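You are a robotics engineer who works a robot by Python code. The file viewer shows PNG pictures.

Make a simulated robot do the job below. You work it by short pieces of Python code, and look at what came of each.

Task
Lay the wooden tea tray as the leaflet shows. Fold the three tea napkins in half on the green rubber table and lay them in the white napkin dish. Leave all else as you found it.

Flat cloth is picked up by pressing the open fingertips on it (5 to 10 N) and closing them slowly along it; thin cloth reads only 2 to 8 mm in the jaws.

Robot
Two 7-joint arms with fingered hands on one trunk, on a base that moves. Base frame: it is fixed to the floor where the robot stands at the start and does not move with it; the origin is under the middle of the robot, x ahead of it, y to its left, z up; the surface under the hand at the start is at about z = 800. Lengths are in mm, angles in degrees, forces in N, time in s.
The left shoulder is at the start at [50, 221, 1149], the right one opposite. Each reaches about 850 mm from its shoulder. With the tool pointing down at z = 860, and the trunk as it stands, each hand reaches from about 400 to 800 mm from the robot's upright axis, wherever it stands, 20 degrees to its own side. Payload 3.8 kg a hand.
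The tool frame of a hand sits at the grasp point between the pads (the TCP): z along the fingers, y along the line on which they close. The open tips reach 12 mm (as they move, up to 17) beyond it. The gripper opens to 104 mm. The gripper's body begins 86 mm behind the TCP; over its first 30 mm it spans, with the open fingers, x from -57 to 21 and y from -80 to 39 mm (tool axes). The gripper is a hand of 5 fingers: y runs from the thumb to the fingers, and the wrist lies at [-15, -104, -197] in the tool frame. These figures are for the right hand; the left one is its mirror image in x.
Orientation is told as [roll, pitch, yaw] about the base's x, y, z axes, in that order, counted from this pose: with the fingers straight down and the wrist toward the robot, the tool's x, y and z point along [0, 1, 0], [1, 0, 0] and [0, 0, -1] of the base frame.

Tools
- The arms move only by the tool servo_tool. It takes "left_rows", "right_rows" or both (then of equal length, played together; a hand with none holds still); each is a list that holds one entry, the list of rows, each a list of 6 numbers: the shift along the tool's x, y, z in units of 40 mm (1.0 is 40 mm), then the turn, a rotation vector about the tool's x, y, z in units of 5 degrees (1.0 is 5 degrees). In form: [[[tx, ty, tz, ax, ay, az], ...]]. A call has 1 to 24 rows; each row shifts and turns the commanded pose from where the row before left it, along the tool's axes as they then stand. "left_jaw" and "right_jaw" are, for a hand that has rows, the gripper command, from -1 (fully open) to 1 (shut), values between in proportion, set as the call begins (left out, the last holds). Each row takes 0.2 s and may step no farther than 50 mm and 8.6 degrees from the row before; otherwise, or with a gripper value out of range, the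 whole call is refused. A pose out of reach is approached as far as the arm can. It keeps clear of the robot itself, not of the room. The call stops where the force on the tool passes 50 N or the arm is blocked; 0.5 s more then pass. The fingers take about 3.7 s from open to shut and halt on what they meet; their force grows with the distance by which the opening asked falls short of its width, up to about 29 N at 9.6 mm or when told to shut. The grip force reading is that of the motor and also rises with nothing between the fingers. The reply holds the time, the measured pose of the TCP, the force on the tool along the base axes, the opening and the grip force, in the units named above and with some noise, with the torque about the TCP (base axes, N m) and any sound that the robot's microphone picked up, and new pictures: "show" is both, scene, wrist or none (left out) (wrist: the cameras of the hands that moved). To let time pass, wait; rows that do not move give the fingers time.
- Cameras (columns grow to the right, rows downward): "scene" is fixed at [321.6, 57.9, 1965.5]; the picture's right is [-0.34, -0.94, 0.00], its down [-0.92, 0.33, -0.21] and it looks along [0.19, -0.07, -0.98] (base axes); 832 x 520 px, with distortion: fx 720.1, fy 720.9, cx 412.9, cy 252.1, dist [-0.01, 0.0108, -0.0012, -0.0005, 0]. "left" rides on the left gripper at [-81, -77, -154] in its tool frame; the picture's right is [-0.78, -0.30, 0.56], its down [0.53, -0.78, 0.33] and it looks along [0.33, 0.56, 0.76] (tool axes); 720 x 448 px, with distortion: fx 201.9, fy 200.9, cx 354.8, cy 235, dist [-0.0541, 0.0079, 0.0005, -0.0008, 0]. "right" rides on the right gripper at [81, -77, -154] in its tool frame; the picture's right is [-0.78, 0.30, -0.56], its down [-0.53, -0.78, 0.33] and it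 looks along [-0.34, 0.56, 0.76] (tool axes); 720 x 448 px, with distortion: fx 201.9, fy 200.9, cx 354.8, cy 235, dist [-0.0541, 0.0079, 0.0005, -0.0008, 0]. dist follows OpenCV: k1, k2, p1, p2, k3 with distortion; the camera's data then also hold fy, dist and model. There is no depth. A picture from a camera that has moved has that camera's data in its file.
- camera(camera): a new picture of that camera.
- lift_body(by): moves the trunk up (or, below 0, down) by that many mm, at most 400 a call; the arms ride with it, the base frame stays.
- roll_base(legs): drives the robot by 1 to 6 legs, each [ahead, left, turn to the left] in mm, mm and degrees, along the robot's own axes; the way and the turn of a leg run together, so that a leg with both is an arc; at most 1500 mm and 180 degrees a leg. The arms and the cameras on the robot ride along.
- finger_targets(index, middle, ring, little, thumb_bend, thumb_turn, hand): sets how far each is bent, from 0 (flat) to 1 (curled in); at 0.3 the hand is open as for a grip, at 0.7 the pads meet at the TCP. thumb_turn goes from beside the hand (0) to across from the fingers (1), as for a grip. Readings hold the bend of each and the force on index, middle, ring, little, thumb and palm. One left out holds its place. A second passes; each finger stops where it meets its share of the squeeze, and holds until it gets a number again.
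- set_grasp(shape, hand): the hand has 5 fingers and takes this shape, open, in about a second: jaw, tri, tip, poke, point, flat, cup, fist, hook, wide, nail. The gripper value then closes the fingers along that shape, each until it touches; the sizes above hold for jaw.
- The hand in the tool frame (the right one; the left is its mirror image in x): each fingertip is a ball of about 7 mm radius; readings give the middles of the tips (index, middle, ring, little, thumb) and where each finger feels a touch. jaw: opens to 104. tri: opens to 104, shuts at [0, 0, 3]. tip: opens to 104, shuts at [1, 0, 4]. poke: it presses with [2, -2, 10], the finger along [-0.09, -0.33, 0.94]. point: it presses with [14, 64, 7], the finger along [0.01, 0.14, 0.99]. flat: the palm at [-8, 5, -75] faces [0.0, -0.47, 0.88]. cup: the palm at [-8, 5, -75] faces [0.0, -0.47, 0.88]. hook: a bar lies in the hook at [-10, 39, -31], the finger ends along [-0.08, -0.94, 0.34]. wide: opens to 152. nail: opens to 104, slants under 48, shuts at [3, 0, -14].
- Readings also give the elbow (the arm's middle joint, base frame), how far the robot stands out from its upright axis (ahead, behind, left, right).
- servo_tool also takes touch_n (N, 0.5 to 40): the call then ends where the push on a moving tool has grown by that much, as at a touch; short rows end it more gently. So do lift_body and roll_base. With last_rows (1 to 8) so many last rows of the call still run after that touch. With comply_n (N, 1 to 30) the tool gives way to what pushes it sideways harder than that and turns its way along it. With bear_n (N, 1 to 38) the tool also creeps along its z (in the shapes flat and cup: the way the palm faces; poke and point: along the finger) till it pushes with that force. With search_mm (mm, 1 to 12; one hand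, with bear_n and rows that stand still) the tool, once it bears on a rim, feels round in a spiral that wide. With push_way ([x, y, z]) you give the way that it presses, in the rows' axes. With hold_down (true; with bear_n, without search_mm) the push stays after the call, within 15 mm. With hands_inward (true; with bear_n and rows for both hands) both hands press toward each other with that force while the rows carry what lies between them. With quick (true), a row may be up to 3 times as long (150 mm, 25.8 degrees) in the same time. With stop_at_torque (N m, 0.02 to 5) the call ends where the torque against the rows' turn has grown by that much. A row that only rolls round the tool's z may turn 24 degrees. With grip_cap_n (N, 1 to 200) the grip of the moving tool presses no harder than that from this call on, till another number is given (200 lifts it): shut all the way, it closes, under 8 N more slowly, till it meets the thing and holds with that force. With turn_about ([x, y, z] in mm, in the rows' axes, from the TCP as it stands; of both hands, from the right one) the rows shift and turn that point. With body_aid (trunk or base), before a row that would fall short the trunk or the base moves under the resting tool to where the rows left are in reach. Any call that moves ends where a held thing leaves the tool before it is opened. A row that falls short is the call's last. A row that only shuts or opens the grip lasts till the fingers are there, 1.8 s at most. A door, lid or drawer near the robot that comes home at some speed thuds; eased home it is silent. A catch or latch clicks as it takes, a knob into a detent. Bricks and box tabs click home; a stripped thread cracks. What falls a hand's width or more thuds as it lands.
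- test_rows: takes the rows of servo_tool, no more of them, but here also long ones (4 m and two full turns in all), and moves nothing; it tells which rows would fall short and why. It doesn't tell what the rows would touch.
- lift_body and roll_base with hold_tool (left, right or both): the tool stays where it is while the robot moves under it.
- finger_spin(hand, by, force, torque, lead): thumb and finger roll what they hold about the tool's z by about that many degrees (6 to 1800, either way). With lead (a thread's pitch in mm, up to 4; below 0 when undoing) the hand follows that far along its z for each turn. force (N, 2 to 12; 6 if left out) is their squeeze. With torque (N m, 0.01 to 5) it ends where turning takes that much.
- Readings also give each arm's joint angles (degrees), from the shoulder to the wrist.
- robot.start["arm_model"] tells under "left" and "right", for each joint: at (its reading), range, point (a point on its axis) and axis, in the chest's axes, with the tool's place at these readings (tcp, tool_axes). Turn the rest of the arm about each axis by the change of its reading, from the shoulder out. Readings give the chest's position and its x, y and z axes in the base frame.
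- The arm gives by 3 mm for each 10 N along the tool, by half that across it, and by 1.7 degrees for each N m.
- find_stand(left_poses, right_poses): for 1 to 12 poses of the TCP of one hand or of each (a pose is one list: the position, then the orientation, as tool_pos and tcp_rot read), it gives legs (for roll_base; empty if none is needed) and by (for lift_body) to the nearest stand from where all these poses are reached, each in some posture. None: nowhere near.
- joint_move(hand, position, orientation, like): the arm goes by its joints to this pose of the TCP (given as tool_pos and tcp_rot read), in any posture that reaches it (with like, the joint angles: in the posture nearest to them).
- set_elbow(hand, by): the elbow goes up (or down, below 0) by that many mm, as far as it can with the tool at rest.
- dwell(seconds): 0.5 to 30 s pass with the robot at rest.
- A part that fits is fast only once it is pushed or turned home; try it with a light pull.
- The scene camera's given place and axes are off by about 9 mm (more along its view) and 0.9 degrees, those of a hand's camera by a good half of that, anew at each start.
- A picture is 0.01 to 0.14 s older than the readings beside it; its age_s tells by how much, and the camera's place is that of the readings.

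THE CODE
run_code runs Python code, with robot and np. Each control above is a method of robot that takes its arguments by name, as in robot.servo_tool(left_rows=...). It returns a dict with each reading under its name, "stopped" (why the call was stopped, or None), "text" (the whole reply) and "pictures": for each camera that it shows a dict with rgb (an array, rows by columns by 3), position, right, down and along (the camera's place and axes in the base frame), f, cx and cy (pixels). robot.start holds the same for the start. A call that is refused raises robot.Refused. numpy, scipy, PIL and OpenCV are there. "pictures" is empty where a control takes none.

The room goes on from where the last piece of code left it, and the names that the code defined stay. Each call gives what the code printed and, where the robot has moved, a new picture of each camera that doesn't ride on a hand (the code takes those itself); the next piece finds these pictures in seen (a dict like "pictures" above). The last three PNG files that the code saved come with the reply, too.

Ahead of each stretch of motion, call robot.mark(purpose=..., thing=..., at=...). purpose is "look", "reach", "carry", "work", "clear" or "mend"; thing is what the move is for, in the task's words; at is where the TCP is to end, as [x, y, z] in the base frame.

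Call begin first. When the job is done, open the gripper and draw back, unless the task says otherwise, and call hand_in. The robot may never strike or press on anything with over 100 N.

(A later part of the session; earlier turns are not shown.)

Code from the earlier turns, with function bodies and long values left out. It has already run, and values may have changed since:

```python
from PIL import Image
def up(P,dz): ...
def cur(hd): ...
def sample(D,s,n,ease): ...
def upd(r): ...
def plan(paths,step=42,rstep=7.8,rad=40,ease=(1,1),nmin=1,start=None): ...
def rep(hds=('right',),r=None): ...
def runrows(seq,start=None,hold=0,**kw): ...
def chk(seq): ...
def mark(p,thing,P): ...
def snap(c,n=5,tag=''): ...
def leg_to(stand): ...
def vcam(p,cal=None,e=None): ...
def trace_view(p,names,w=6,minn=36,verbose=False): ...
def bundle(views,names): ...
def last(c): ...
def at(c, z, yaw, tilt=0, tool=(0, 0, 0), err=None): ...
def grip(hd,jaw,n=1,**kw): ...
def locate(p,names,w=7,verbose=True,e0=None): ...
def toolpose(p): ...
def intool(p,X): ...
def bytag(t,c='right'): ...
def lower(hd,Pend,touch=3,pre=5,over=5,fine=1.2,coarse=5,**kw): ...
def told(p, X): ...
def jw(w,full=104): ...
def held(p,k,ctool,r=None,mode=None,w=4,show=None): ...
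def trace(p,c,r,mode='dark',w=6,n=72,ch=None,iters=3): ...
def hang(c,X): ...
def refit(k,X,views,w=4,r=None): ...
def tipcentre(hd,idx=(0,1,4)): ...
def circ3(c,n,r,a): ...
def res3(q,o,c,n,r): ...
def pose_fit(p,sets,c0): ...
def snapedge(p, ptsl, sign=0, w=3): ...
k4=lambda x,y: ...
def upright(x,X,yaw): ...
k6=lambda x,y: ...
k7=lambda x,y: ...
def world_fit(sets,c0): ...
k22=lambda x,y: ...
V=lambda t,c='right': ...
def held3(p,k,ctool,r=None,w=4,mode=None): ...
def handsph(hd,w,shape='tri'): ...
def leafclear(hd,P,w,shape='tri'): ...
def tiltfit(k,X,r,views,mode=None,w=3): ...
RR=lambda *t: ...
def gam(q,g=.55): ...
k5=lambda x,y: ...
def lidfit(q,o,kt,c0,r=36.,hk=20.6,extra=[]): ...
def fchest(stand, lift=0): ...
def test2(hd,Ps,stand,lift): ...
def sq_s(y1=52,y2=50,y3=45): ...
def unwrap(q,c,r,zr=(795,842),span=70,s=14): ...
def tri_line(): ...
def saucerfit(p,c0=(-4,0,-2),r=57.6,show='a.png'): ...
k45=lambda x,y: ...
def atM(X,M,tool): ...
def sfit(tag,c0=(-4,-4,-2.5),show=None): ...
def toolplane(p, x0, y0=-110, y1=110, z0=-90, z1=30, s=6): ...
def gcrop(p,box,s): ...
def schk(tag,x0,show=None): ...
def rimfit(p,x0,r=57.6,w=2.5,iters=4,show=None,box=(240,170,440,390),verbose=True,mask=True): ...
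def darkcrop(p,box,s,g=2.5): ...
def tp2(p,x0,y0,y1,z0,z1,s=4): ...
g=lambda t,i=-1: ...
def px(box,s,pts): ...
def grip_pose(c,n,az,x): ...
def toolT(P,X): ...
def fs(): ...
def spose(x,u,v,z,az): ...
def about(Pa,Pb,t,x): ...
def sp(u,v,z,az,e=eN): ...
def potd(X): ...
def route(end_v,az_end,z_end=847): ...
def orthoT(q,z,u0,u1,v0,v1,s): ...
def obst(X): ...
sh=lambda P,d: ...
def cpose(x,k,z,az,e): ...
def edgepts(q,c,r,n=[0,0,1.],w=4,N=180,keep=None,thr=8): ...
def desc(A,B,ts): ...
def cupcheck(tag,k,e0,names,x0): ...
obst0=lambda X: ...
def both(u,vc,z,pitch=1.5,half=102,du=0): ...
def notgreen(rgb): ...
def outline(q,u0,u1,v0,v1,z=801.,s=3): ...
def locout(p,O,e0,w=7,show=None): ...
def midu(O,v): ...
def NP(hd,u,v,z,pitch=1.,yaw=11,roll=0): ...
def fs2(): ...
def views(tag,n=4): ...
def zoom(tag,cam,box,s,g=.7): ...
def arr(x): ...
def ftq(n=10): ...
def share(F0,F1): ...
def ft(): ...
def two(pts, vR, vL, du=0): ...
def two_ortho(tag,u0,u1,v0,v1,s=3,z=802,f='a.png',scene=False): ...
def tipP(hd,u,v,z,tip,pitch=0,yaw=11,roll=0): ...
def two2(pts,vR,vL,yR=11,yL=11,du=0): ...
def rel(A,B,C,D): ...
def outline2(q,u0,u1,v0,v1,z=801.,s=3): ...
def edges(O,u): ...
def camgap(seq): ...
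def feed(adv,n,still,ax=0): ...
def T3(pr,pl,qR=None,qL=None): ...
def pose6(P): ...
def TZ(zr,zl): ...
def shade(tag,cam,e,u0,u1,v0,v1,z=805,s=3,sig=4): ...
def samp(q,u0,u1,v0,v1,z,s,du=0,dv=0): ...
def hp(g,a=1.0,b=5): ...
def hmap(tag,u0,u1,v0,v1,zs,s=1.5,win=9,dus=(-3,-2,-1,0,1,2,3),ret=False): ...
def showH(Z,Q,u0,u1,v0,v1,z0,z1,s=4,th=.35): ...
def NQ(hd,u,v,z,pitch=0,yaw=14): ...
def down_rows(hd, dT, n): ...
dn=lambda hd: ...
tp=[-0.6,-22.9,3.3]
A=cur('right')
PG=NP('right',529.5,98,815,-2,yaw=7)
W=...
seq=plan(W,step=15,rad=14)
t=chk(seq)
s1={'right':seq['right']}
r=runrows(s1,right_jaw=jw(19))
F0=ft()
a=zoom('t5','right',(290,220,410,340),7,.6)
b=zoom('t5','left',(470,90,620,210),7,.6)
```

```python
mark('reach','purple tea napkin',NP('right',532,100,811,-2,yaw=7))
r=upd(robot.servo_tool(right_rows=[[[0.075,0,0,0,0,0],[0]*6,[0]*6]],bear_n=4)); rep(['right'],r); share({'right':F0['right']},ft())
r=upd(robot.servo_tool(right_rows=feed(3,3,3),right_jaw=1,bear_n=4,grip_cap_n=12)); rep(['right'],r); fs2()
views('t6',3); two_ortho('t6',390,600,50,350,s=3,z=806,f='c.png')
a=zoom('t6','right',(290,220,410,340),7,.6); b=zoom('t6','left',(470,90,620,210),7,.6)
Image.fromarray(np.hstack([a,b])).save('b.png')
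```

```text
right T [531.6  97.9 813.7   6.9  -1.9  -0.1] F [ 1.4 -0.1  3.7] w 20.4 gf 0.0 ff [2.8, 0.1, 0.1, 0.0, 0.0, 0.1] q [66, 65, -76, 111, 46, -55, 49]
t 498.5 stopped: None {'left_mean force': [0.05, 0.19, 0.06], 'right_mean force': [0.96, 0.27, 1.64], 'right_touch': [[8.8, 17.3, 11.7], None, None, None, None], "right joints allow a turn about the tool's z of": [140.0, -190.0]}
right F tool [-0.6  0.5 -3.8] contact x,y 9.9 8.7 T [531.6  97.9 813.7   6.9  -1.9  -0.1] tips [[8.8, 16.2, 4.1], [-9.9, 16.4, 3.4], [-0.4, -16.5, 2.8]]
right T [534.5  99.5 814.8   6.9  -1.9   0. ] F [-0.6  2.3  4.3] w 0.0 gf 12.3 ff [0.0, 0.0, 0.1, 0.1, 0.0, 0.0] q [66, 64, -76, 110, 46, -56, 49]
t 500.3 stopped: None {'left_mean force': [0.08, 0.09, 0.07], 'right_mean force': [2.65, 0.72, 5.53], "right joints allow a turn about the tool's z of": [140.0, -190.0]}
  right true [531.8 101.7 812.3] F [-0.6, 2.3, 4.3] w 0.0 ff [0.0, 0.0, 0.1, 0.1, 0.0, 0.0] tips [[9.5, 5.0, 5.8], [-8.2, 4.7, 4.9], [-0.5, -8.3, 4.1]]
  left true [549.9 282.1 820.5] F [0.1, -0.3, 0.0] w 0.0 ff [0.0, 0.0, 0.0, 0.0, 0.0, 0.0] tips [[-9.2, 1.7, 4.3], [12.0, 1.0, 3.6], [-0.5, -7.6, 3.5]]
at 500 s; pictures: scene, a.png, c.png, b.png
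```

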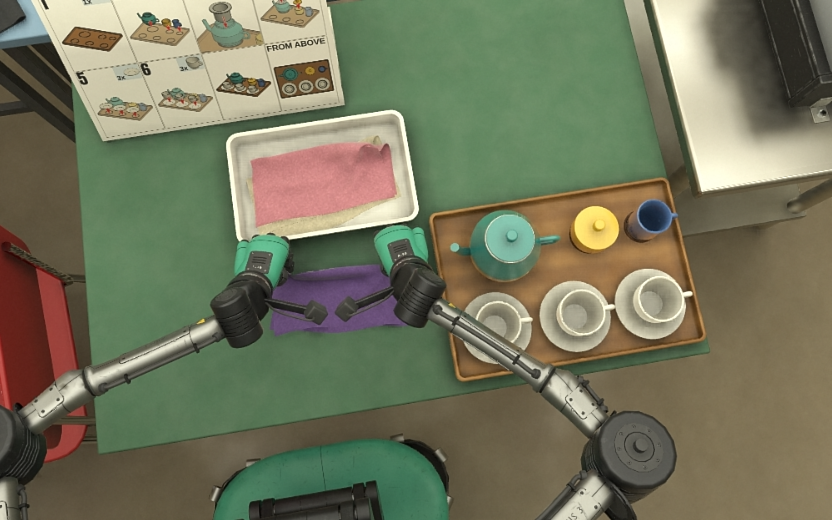

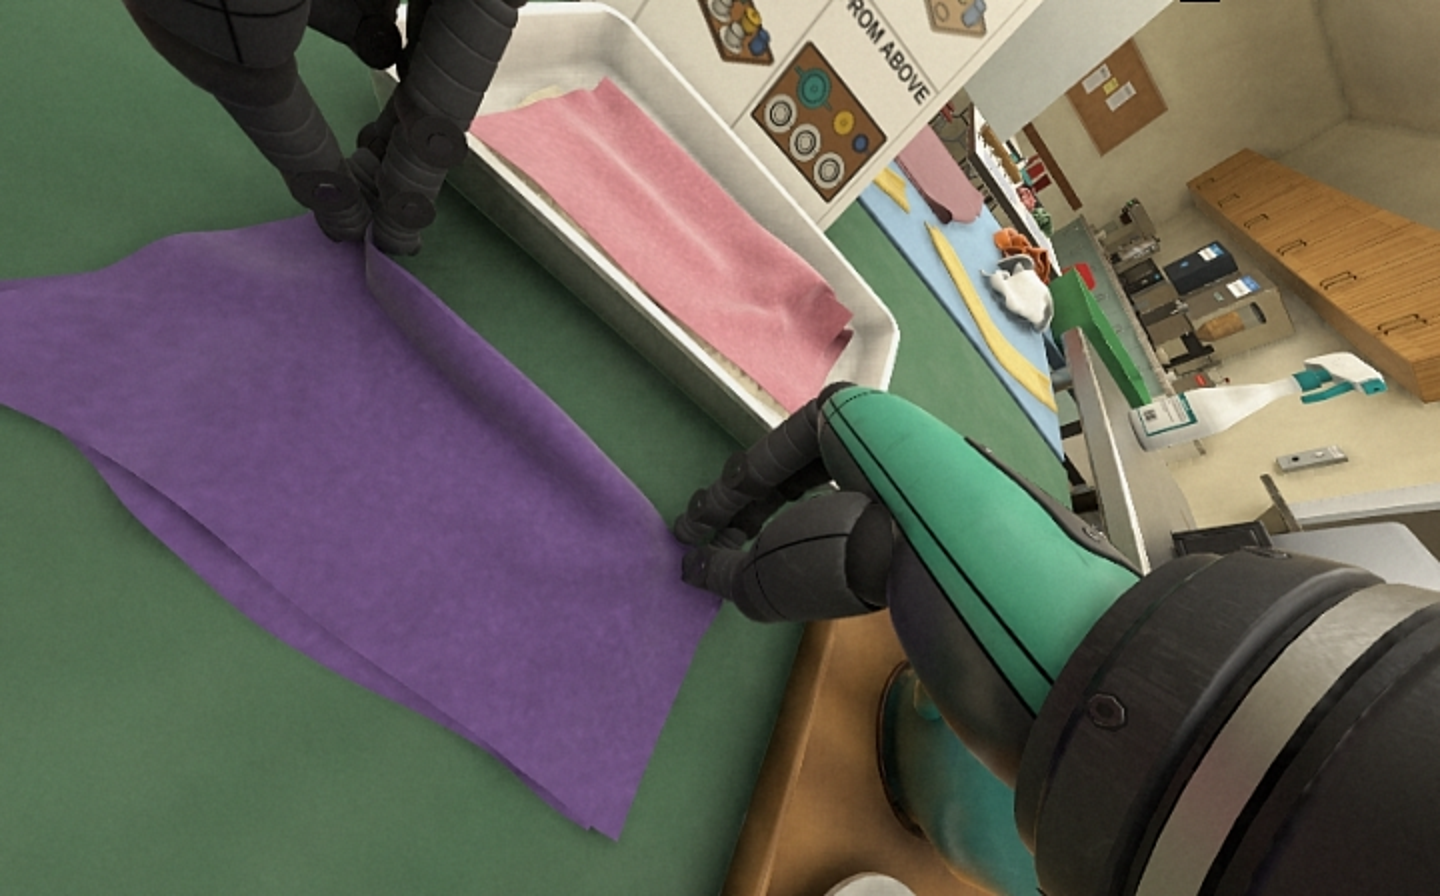

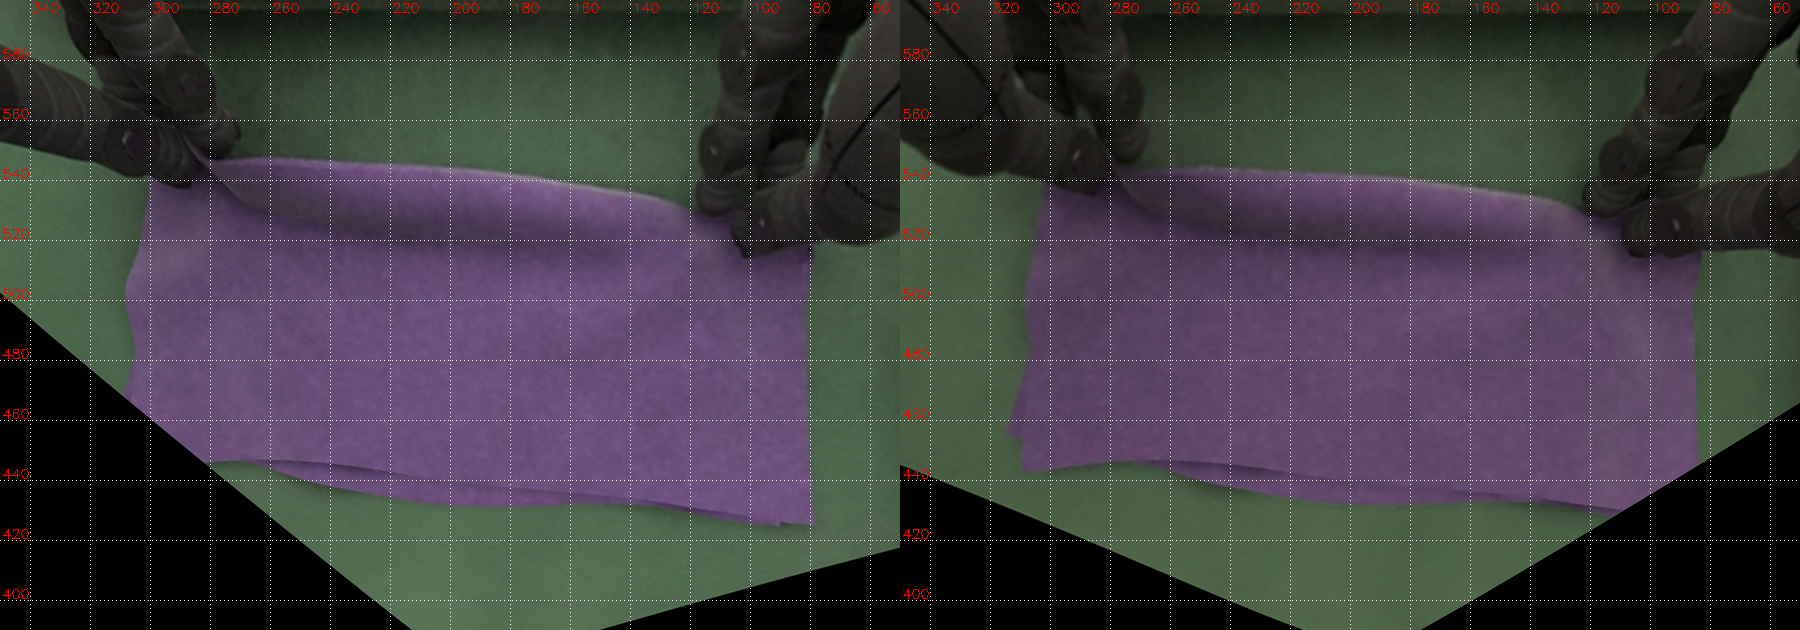

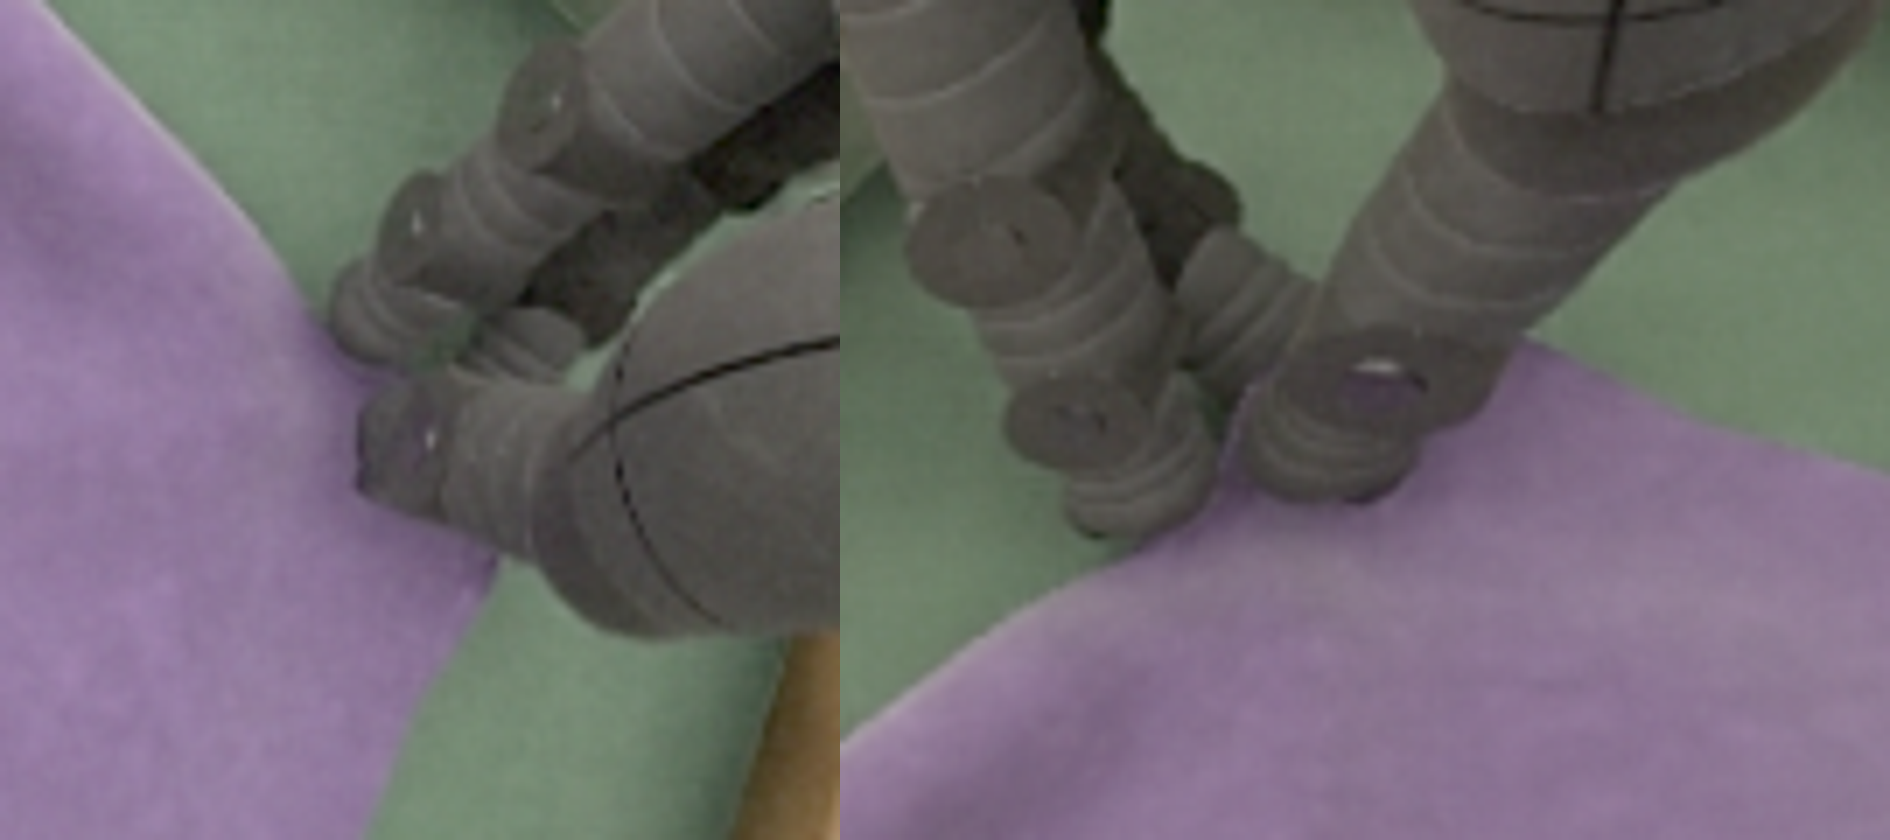

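```python
W={'right':[NP('right',532,102,824,-1,yaw=8),NP('right',540,102,856,0,yaw=10)],'left':[NP('left',549,282,829,0,yaw=14),NP('left',547,282,856,0,yaw=13)]}
seq=plan(W,step=10,rad=10)
print(camgap(seq)); t=chk(seq); print(t); assert 'would fall short' not in t
mark('carry','purple tea napkin',NP('right',724,103,836,1,yaw=12))
r=runrows(seq); fs2()
views('t7',3)
```

```text
[50, 51, 51, 51, 52, 52, 52]
every row is in reach
right T [542.6  98.5 857.   10.4  -0.3  -0.2] F [ 0.6  0.7 -0.2] w 0.0 gf 11.7 ff [0.0, 0.0, 0.0, 0.0, 0.0, 0.0] q [69, 66, -73, 112, 52, -57, 43]
left T [544.5 281.8 857.1 -13.2  -0.1  -0.2] F [ 0.5  0.3 -0.2] w 0.0 gf 11.6 ff [0.1, 0.0, 0.1, 0.1, 0.0, 0.0] q [83, 21, -88, 96, 42, -72, 68]
t 502.4 stopped: None {"left joints allow a turn about the tool's z of": [130.0, -110.0], "right joints allow a turn about the tool's z of": [140.0, -190.0]}
  right true [539.9 100.7 854.5] F [0.6, 0.7, -0.2] w 0.0 ff [0.0, 0.0, 0.0, 0.0, 0.0, 0.0] tips [[10.1, 3.1, 3.2], [-10.6, 4.4, 4.2], [0.6, -7.4, 4.0]]
  left true [547.1 281.5 856. ] F [0.5, 0.3, -0.2] w 0.0 ff [0.1, 0.0, 0.1, 0.1, 0.0, 0.0] tips [[-9.2, 1.7, 4.3], [12.0, 1.0, 3.6], [0.9, -8.4, 4.2]]
at 502 s; pictures: scene, a.png, b.png
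```

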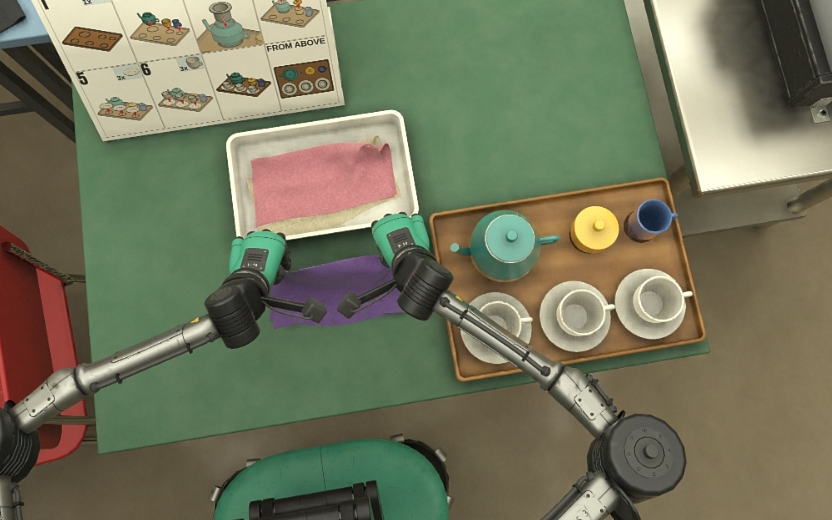

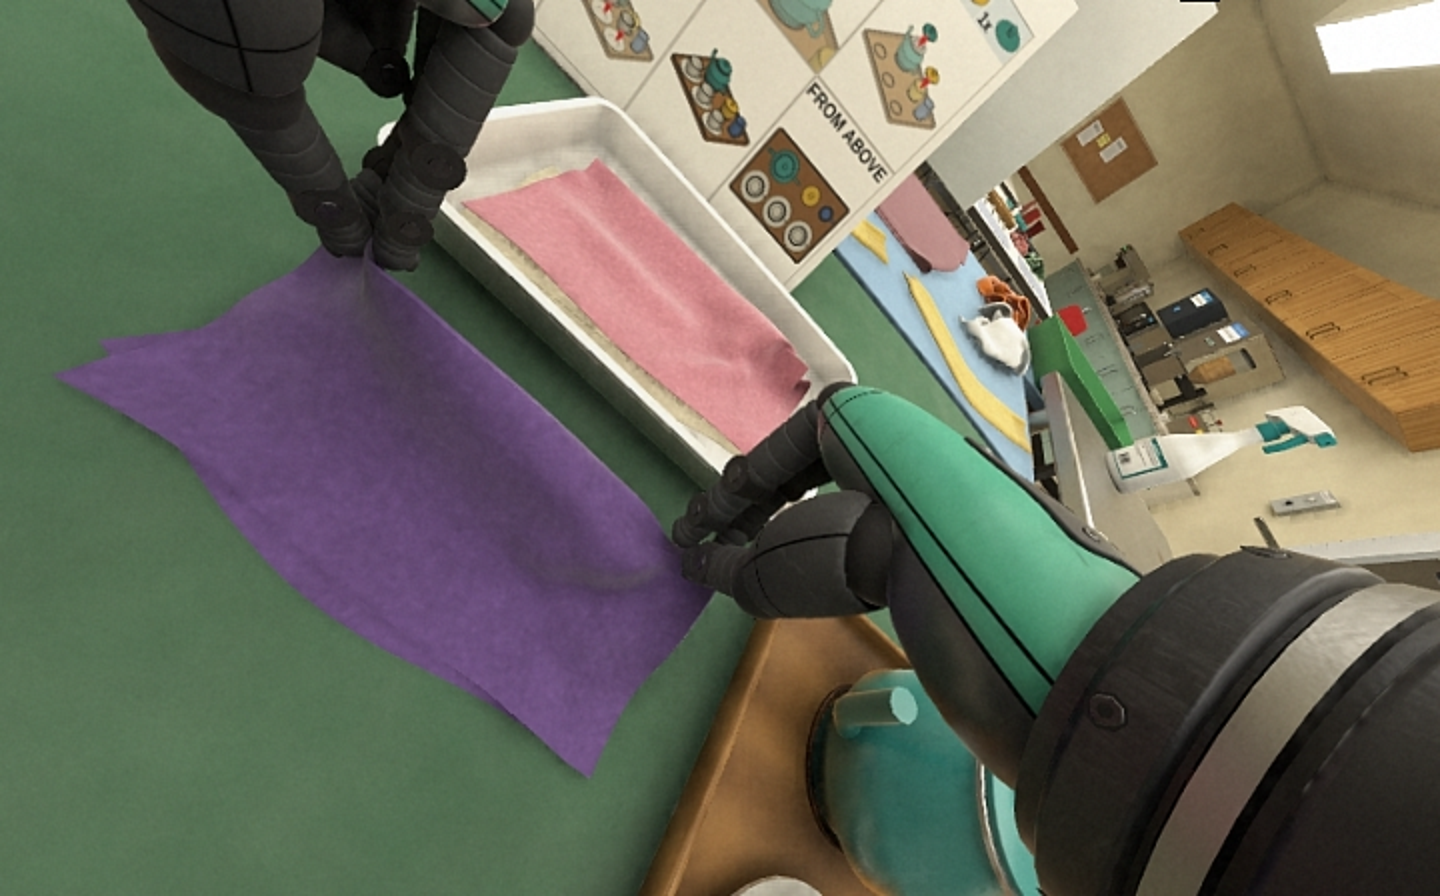

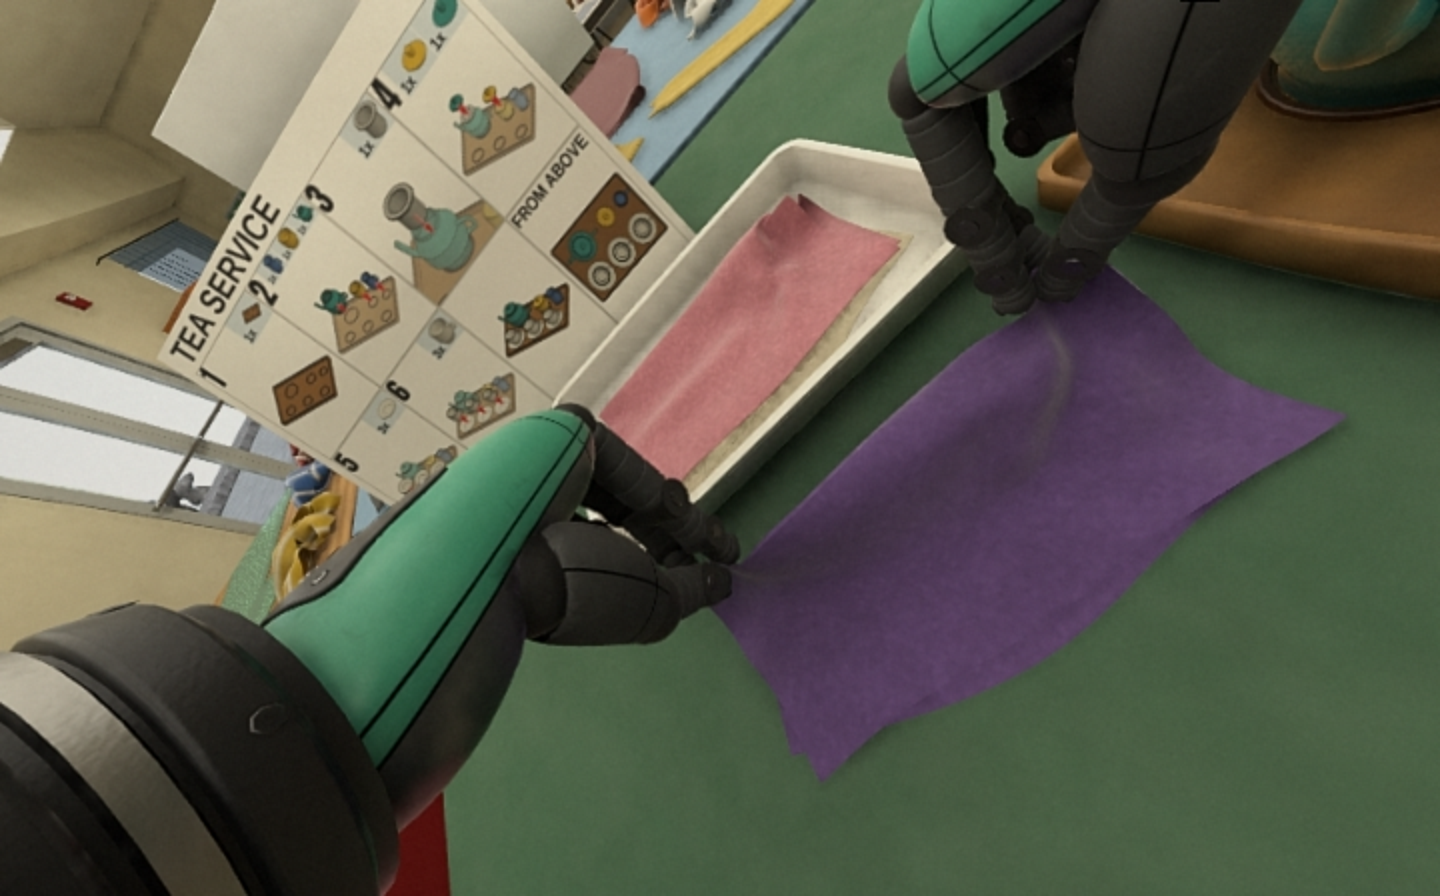

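```python
pts=[(570,884,0),(615,908,0),(665,908,1),(700,888,2),(720,856,3),(727,838,3)]
W={'right':[NQ('right',u,102,z,p,12) for u,z,p in pts],'left':[NQ('left',u+4,282.5,z,p,13) for u,z,p in pts]}
seq=plan(W,step=14,rad=30)
print(len(seq['right']),min(camgap(seq))); t=chk(seq); print(t); assert 'would fall short' not in t
mark('carry','purple tea napkin',W['right'][-1])
r=runrows(seq); fs2()
views('t8',4); two_ortho('t8',580,800,40,350,s=3,z=814,f='c.png')
```

```text
19 54
every row is in reach
right T [730.   99.6 840.8  12.    3.3  -0.3] F [0.6 0.5 0.1] w 0.0 gf 12.1 ff [0.0, 0.1, 0.0, 0.0, 0.1, 0.0] q [76, 34, -70, 57, 63, -47, 12]
left T [728.1 284.3 839.9 -12.6   3.2   1.1] F [0.  0.1 0. ] w 0.0 gf 12.1 ff [0.0, 0.0, 0.1, 0.0, 0.1, 0.0] q [83, -6, -82, 30, 52, -47, 34]
t 506.6 stopped: None {"left joints allow a turn about the tool's z of": [20.0, -20.0], "right joints allow a turn about the tool's z of": [80.0, -30.0]}
  right true [727.2 101.8 838.3] F [0.6, 0.5, 0.1] w 0.0 ff [0.0, 0.1, 0.0, 0.0, 0.1, 0.0] tips [[10.1, 3.1, 3.2], [-10.6, 4.4, 4.2], [0.6, -7.4, 4.0]]
  left true [730.7 284.  838.8] F [0.0, 0.1, 0.0] w 0.0 ff [0.0, 0.0, 0.1, 0.0, 0.1, 0.0] tips [[-9.2, 1.7, 4.3], [12.0, 1.0, 3.6], [-0.3, -8.1, 4.1]]
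at 507 s; pictures: scene, a.png, b.png, c.png
```

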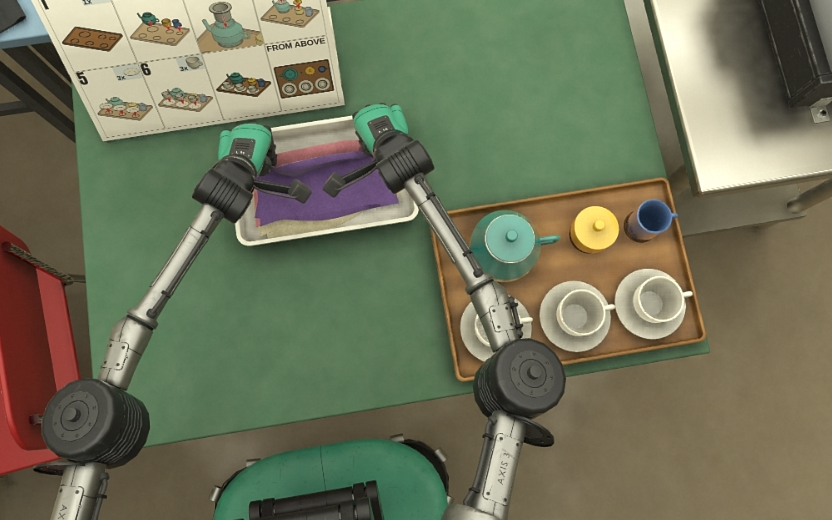

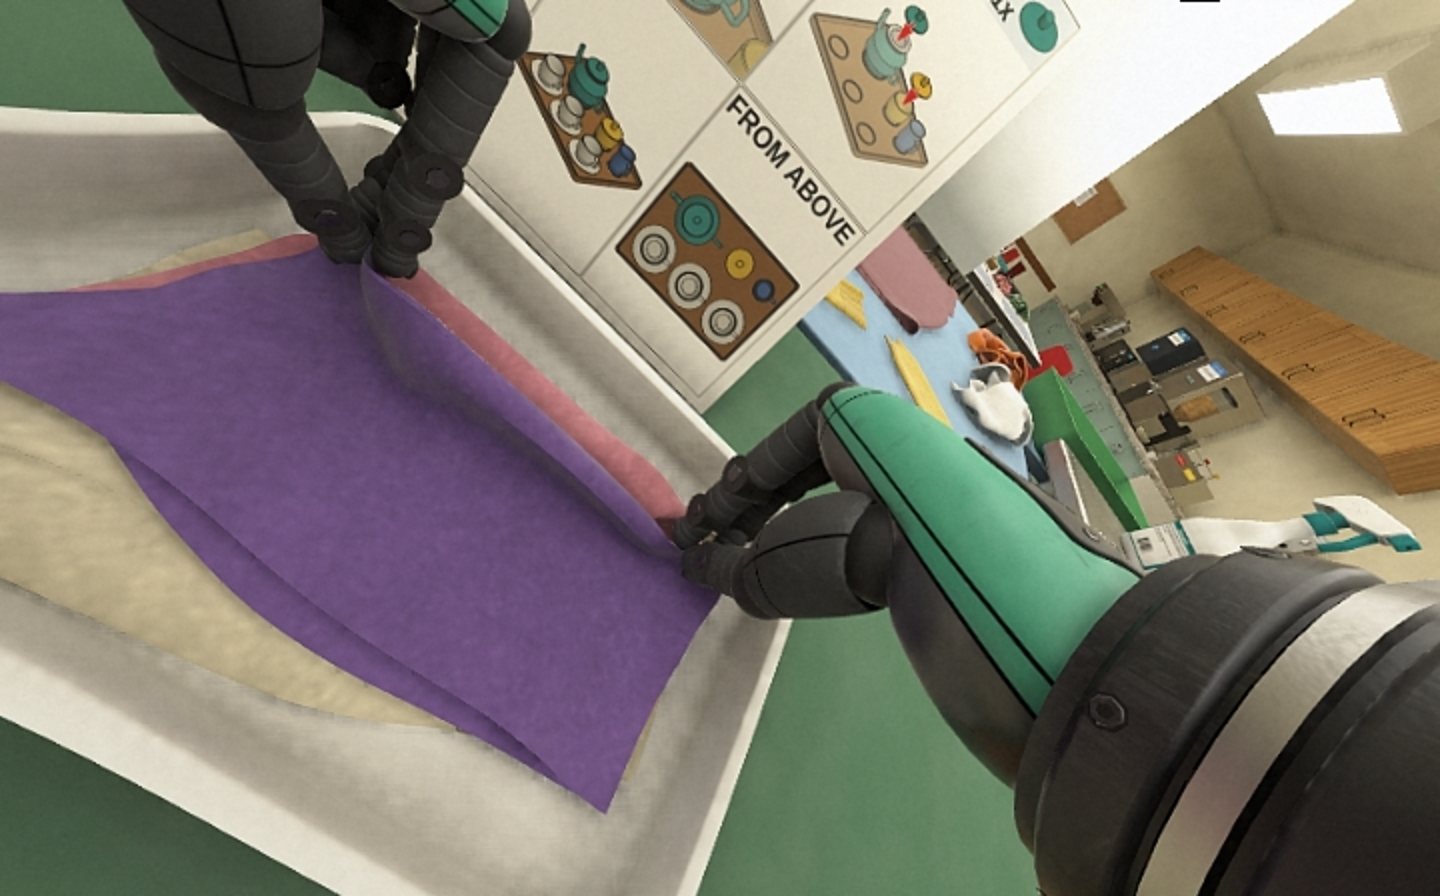

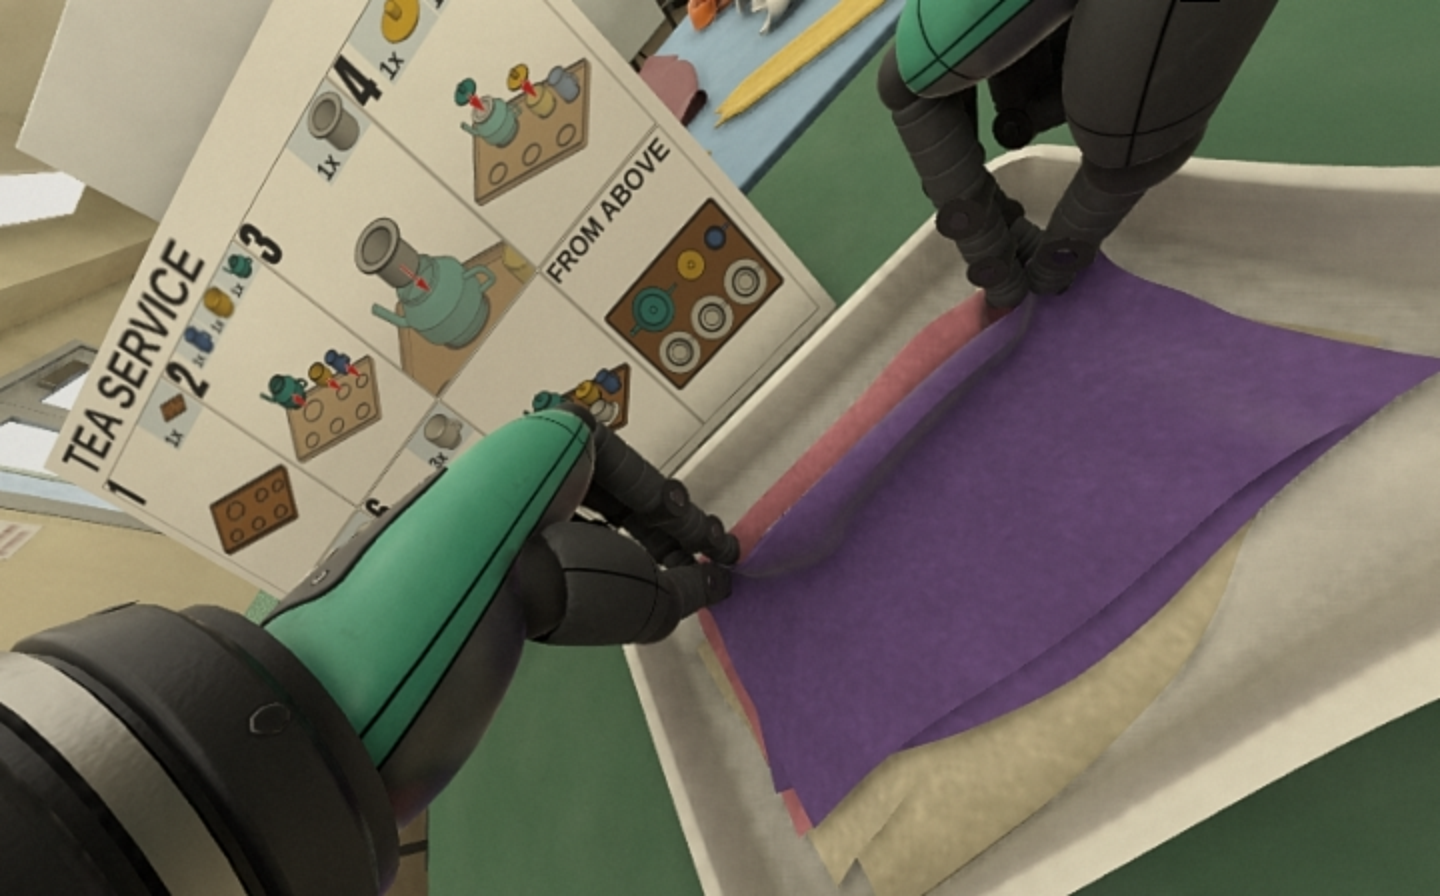

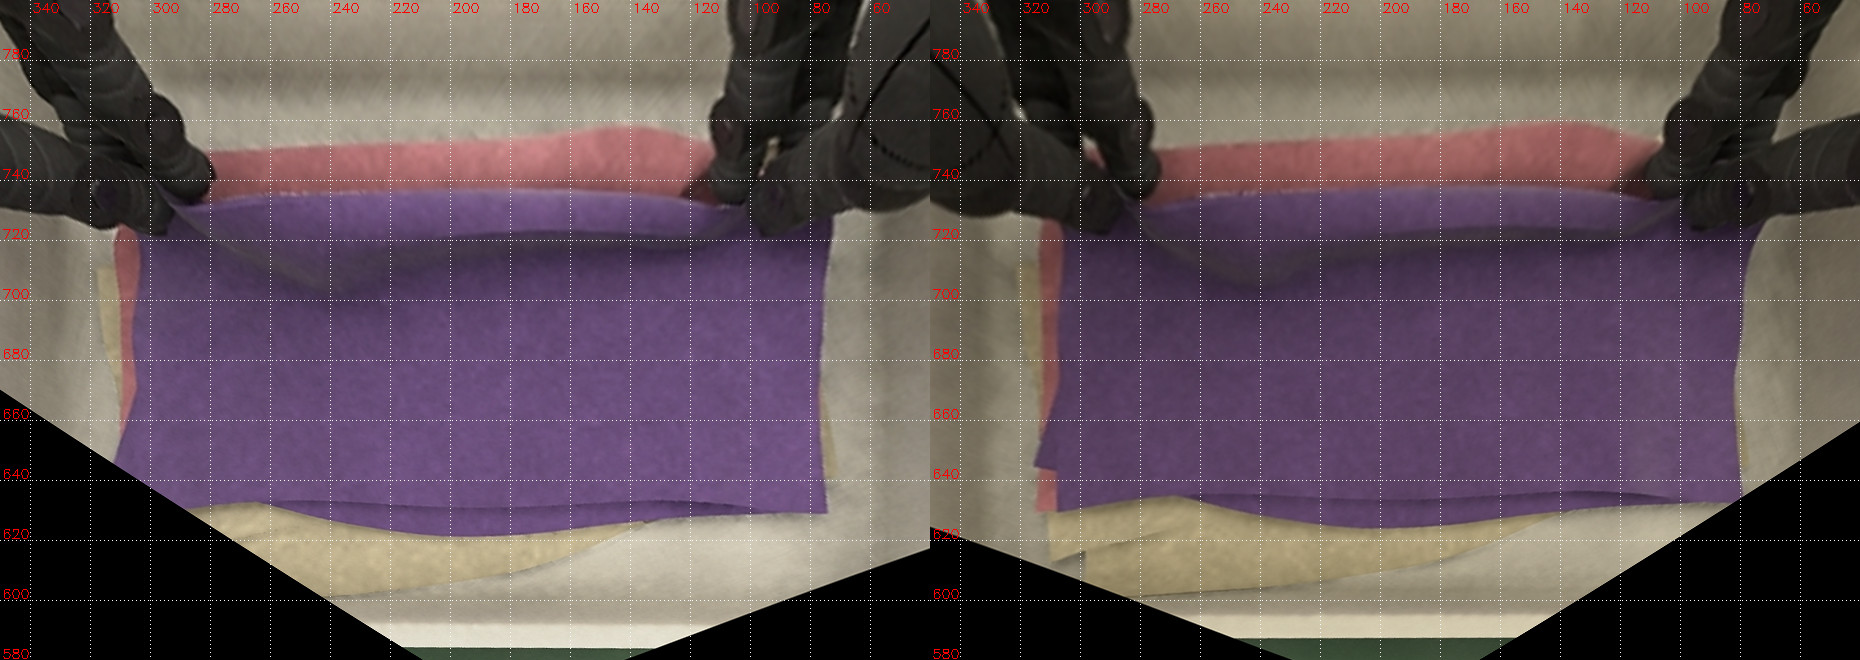

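```python
seq={}
for hd,u,v,y,s in (('right',727,102,12,-1),('left',731,283,13,1)):
    A=cur(hd); B=NQ(hd,u+6,v,839,5,y); C=NQ(hd,u+4,v,858,5,y); D=NQ(hd,u-22,v+4*s,900,3,y)
    seq[hd]=rel(A,B,C,D)
print(min(camgap(seq))); t=chk(seq); print(t); assert 'would fall short' not in t
mark('clear','purple tea napkin',seq['right'][-1])
r=runrows(seq,right_jaw=jw(32),left_jaw=jw(32)); fs2()
views('t9',8); two_ortho('t9',580,800,40,350,s=3,z=814,f='c.png')
```

```text
56
every row is in reach
right T [707.   96.  902.4  11.9   2.9  -0.6] F [ 0.8  0.6 -0.2] w 30.0 gf 0.0 ff [0.1, 0.0, 0.0, 0.0, 0.0, 0.0] q [80, 41, -70, 70, 63, -54, 18]
left T [707.1 287.2 900.6 -13.    3.    0.5] F [ 0.  -0.3 -0.2] w 33.3 gf 0.0 ff [0.1, 0.0, 0.0, 0.0, 0.0, 0.0] q [88, 4, -83, 51, 53, -57, 41]
t 508.8 stopped: None {"left joints allow a turn about the tool's z of": [40.0, -40.0], "right joints allow a turn about the tool's z of": [90.0, -50.0]}
  right true [704.3  98.2 899.9] F [0.8, 0.6, -0.2] w 30.0 ff [0.1, 0.0, 0.0, 0.0, 0.0, 0.0] tips [[8.2, 23.5, 3.8], [-8.7, 23.3, 4.6], [-0.3, -23.8, 3.9]]
  left true [709.6 286.8 899.5] F [0.0, -0.3, -0.2] w 33.3 ff [0.1, 0.0, 0.0, 0.0, 0.0, 0.0] tips [[-7.6, 22.8, 3.2], [9.0, 23.3, 4.2], [-0.3, -23.8, 3.0]]
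at 509 s; pictures: scene, a.png, b.png, c.png
```

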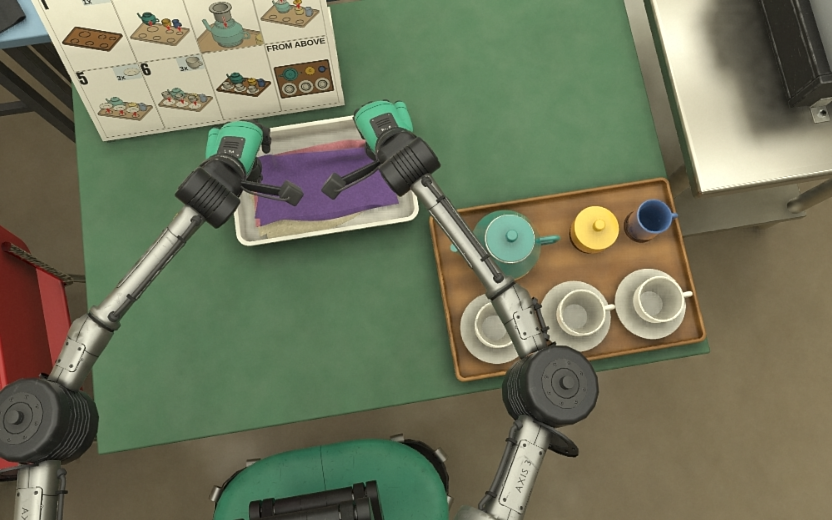

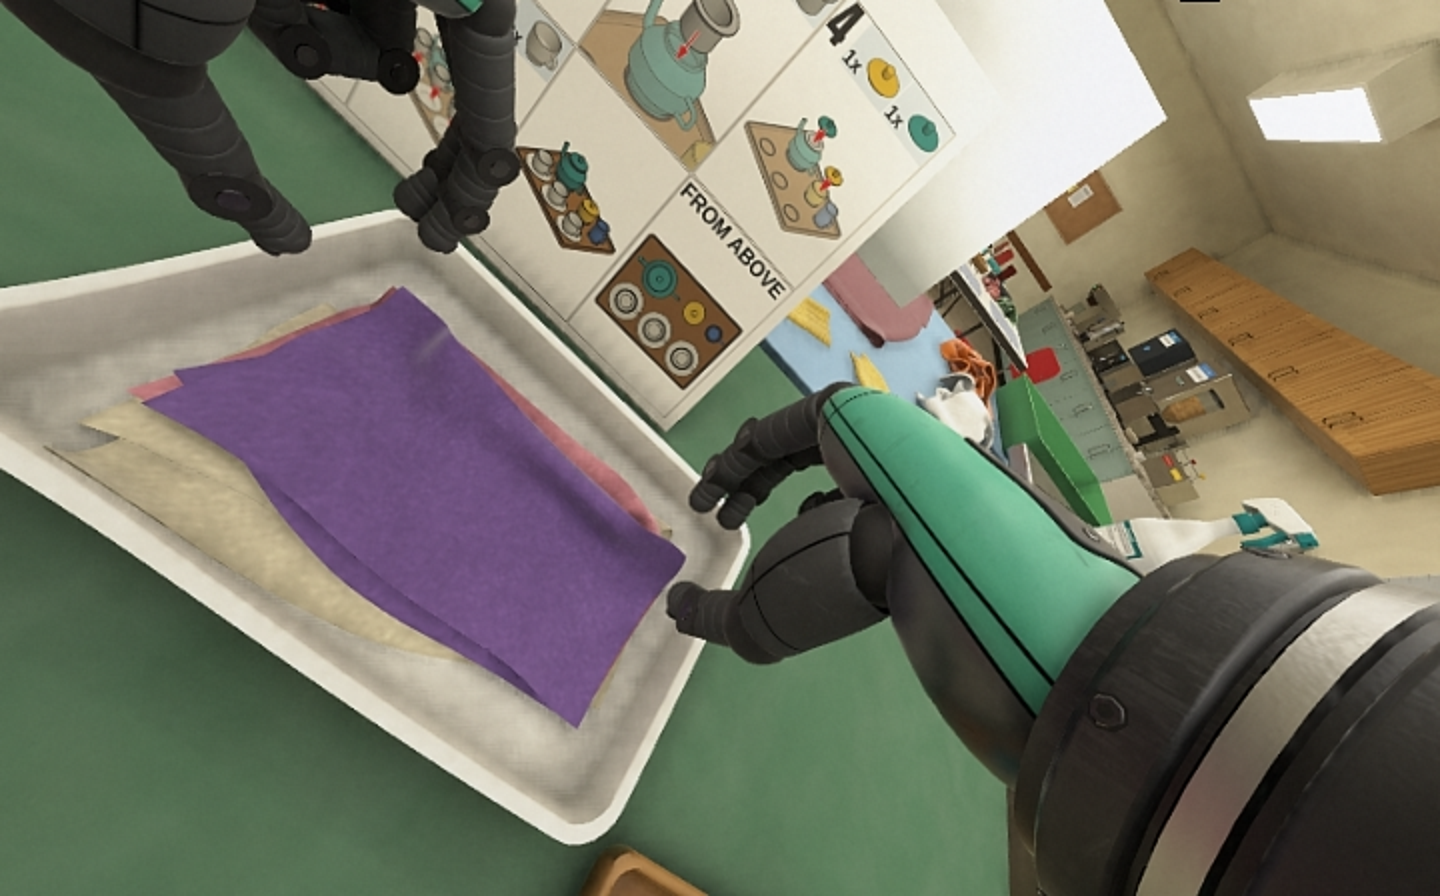

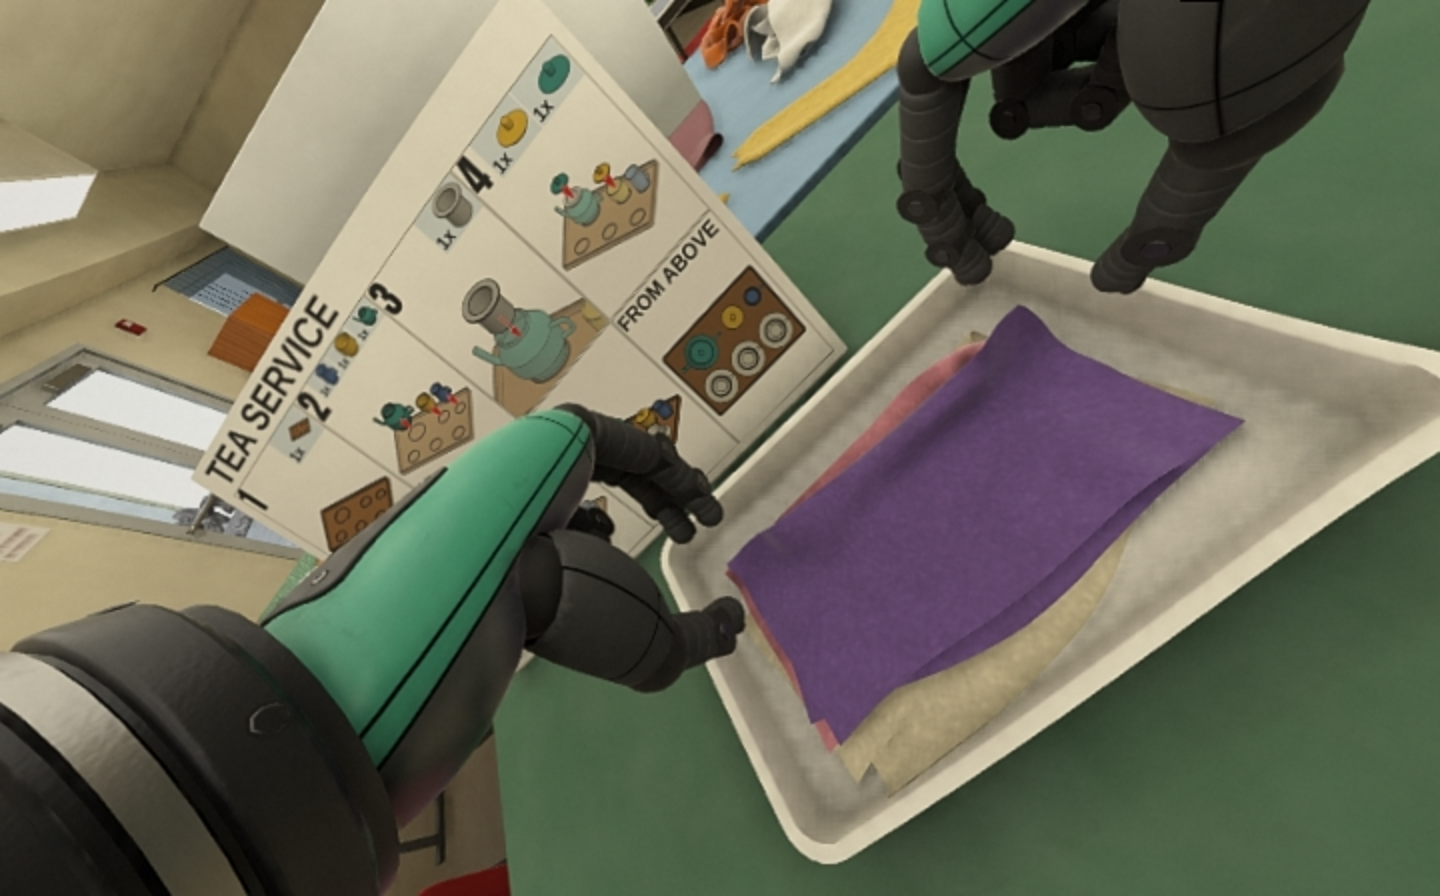

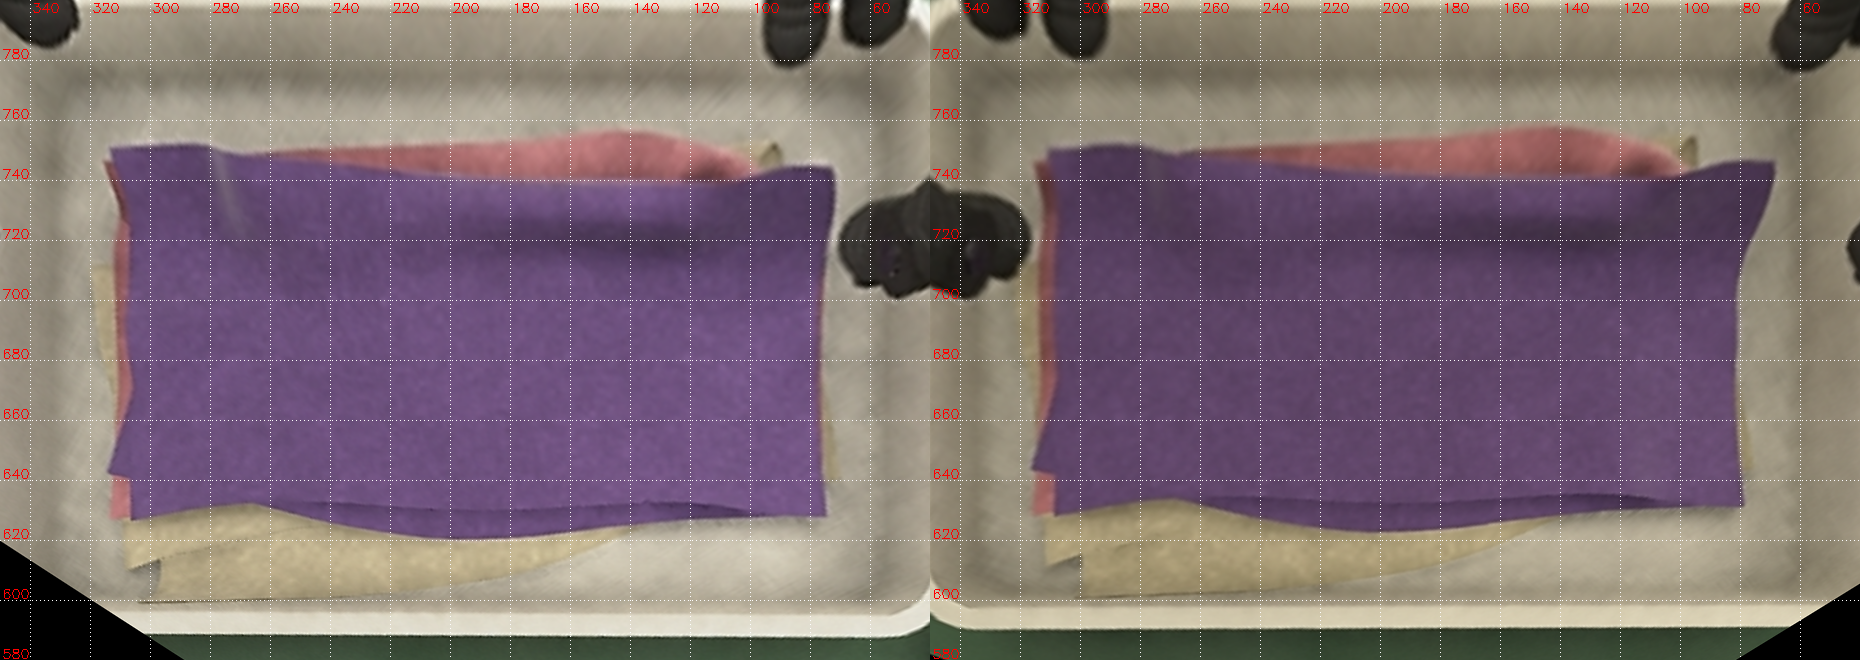

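```python
W={'right':[NP('right',620,115,975,0), NP('right',470,150,1000,0)], 'left':[NP('left',625,330,975,0), NP('left',470,420,1000,0)]}
seq=plan(W,step=30)
print(camgap(seq))
print(chk(seq))
```

```text
[66, 70, 75, 81, 88, 96, 105, 113, 122, 131, 137, 140]
every row is in reach
at 509 s; pictures: scene
```

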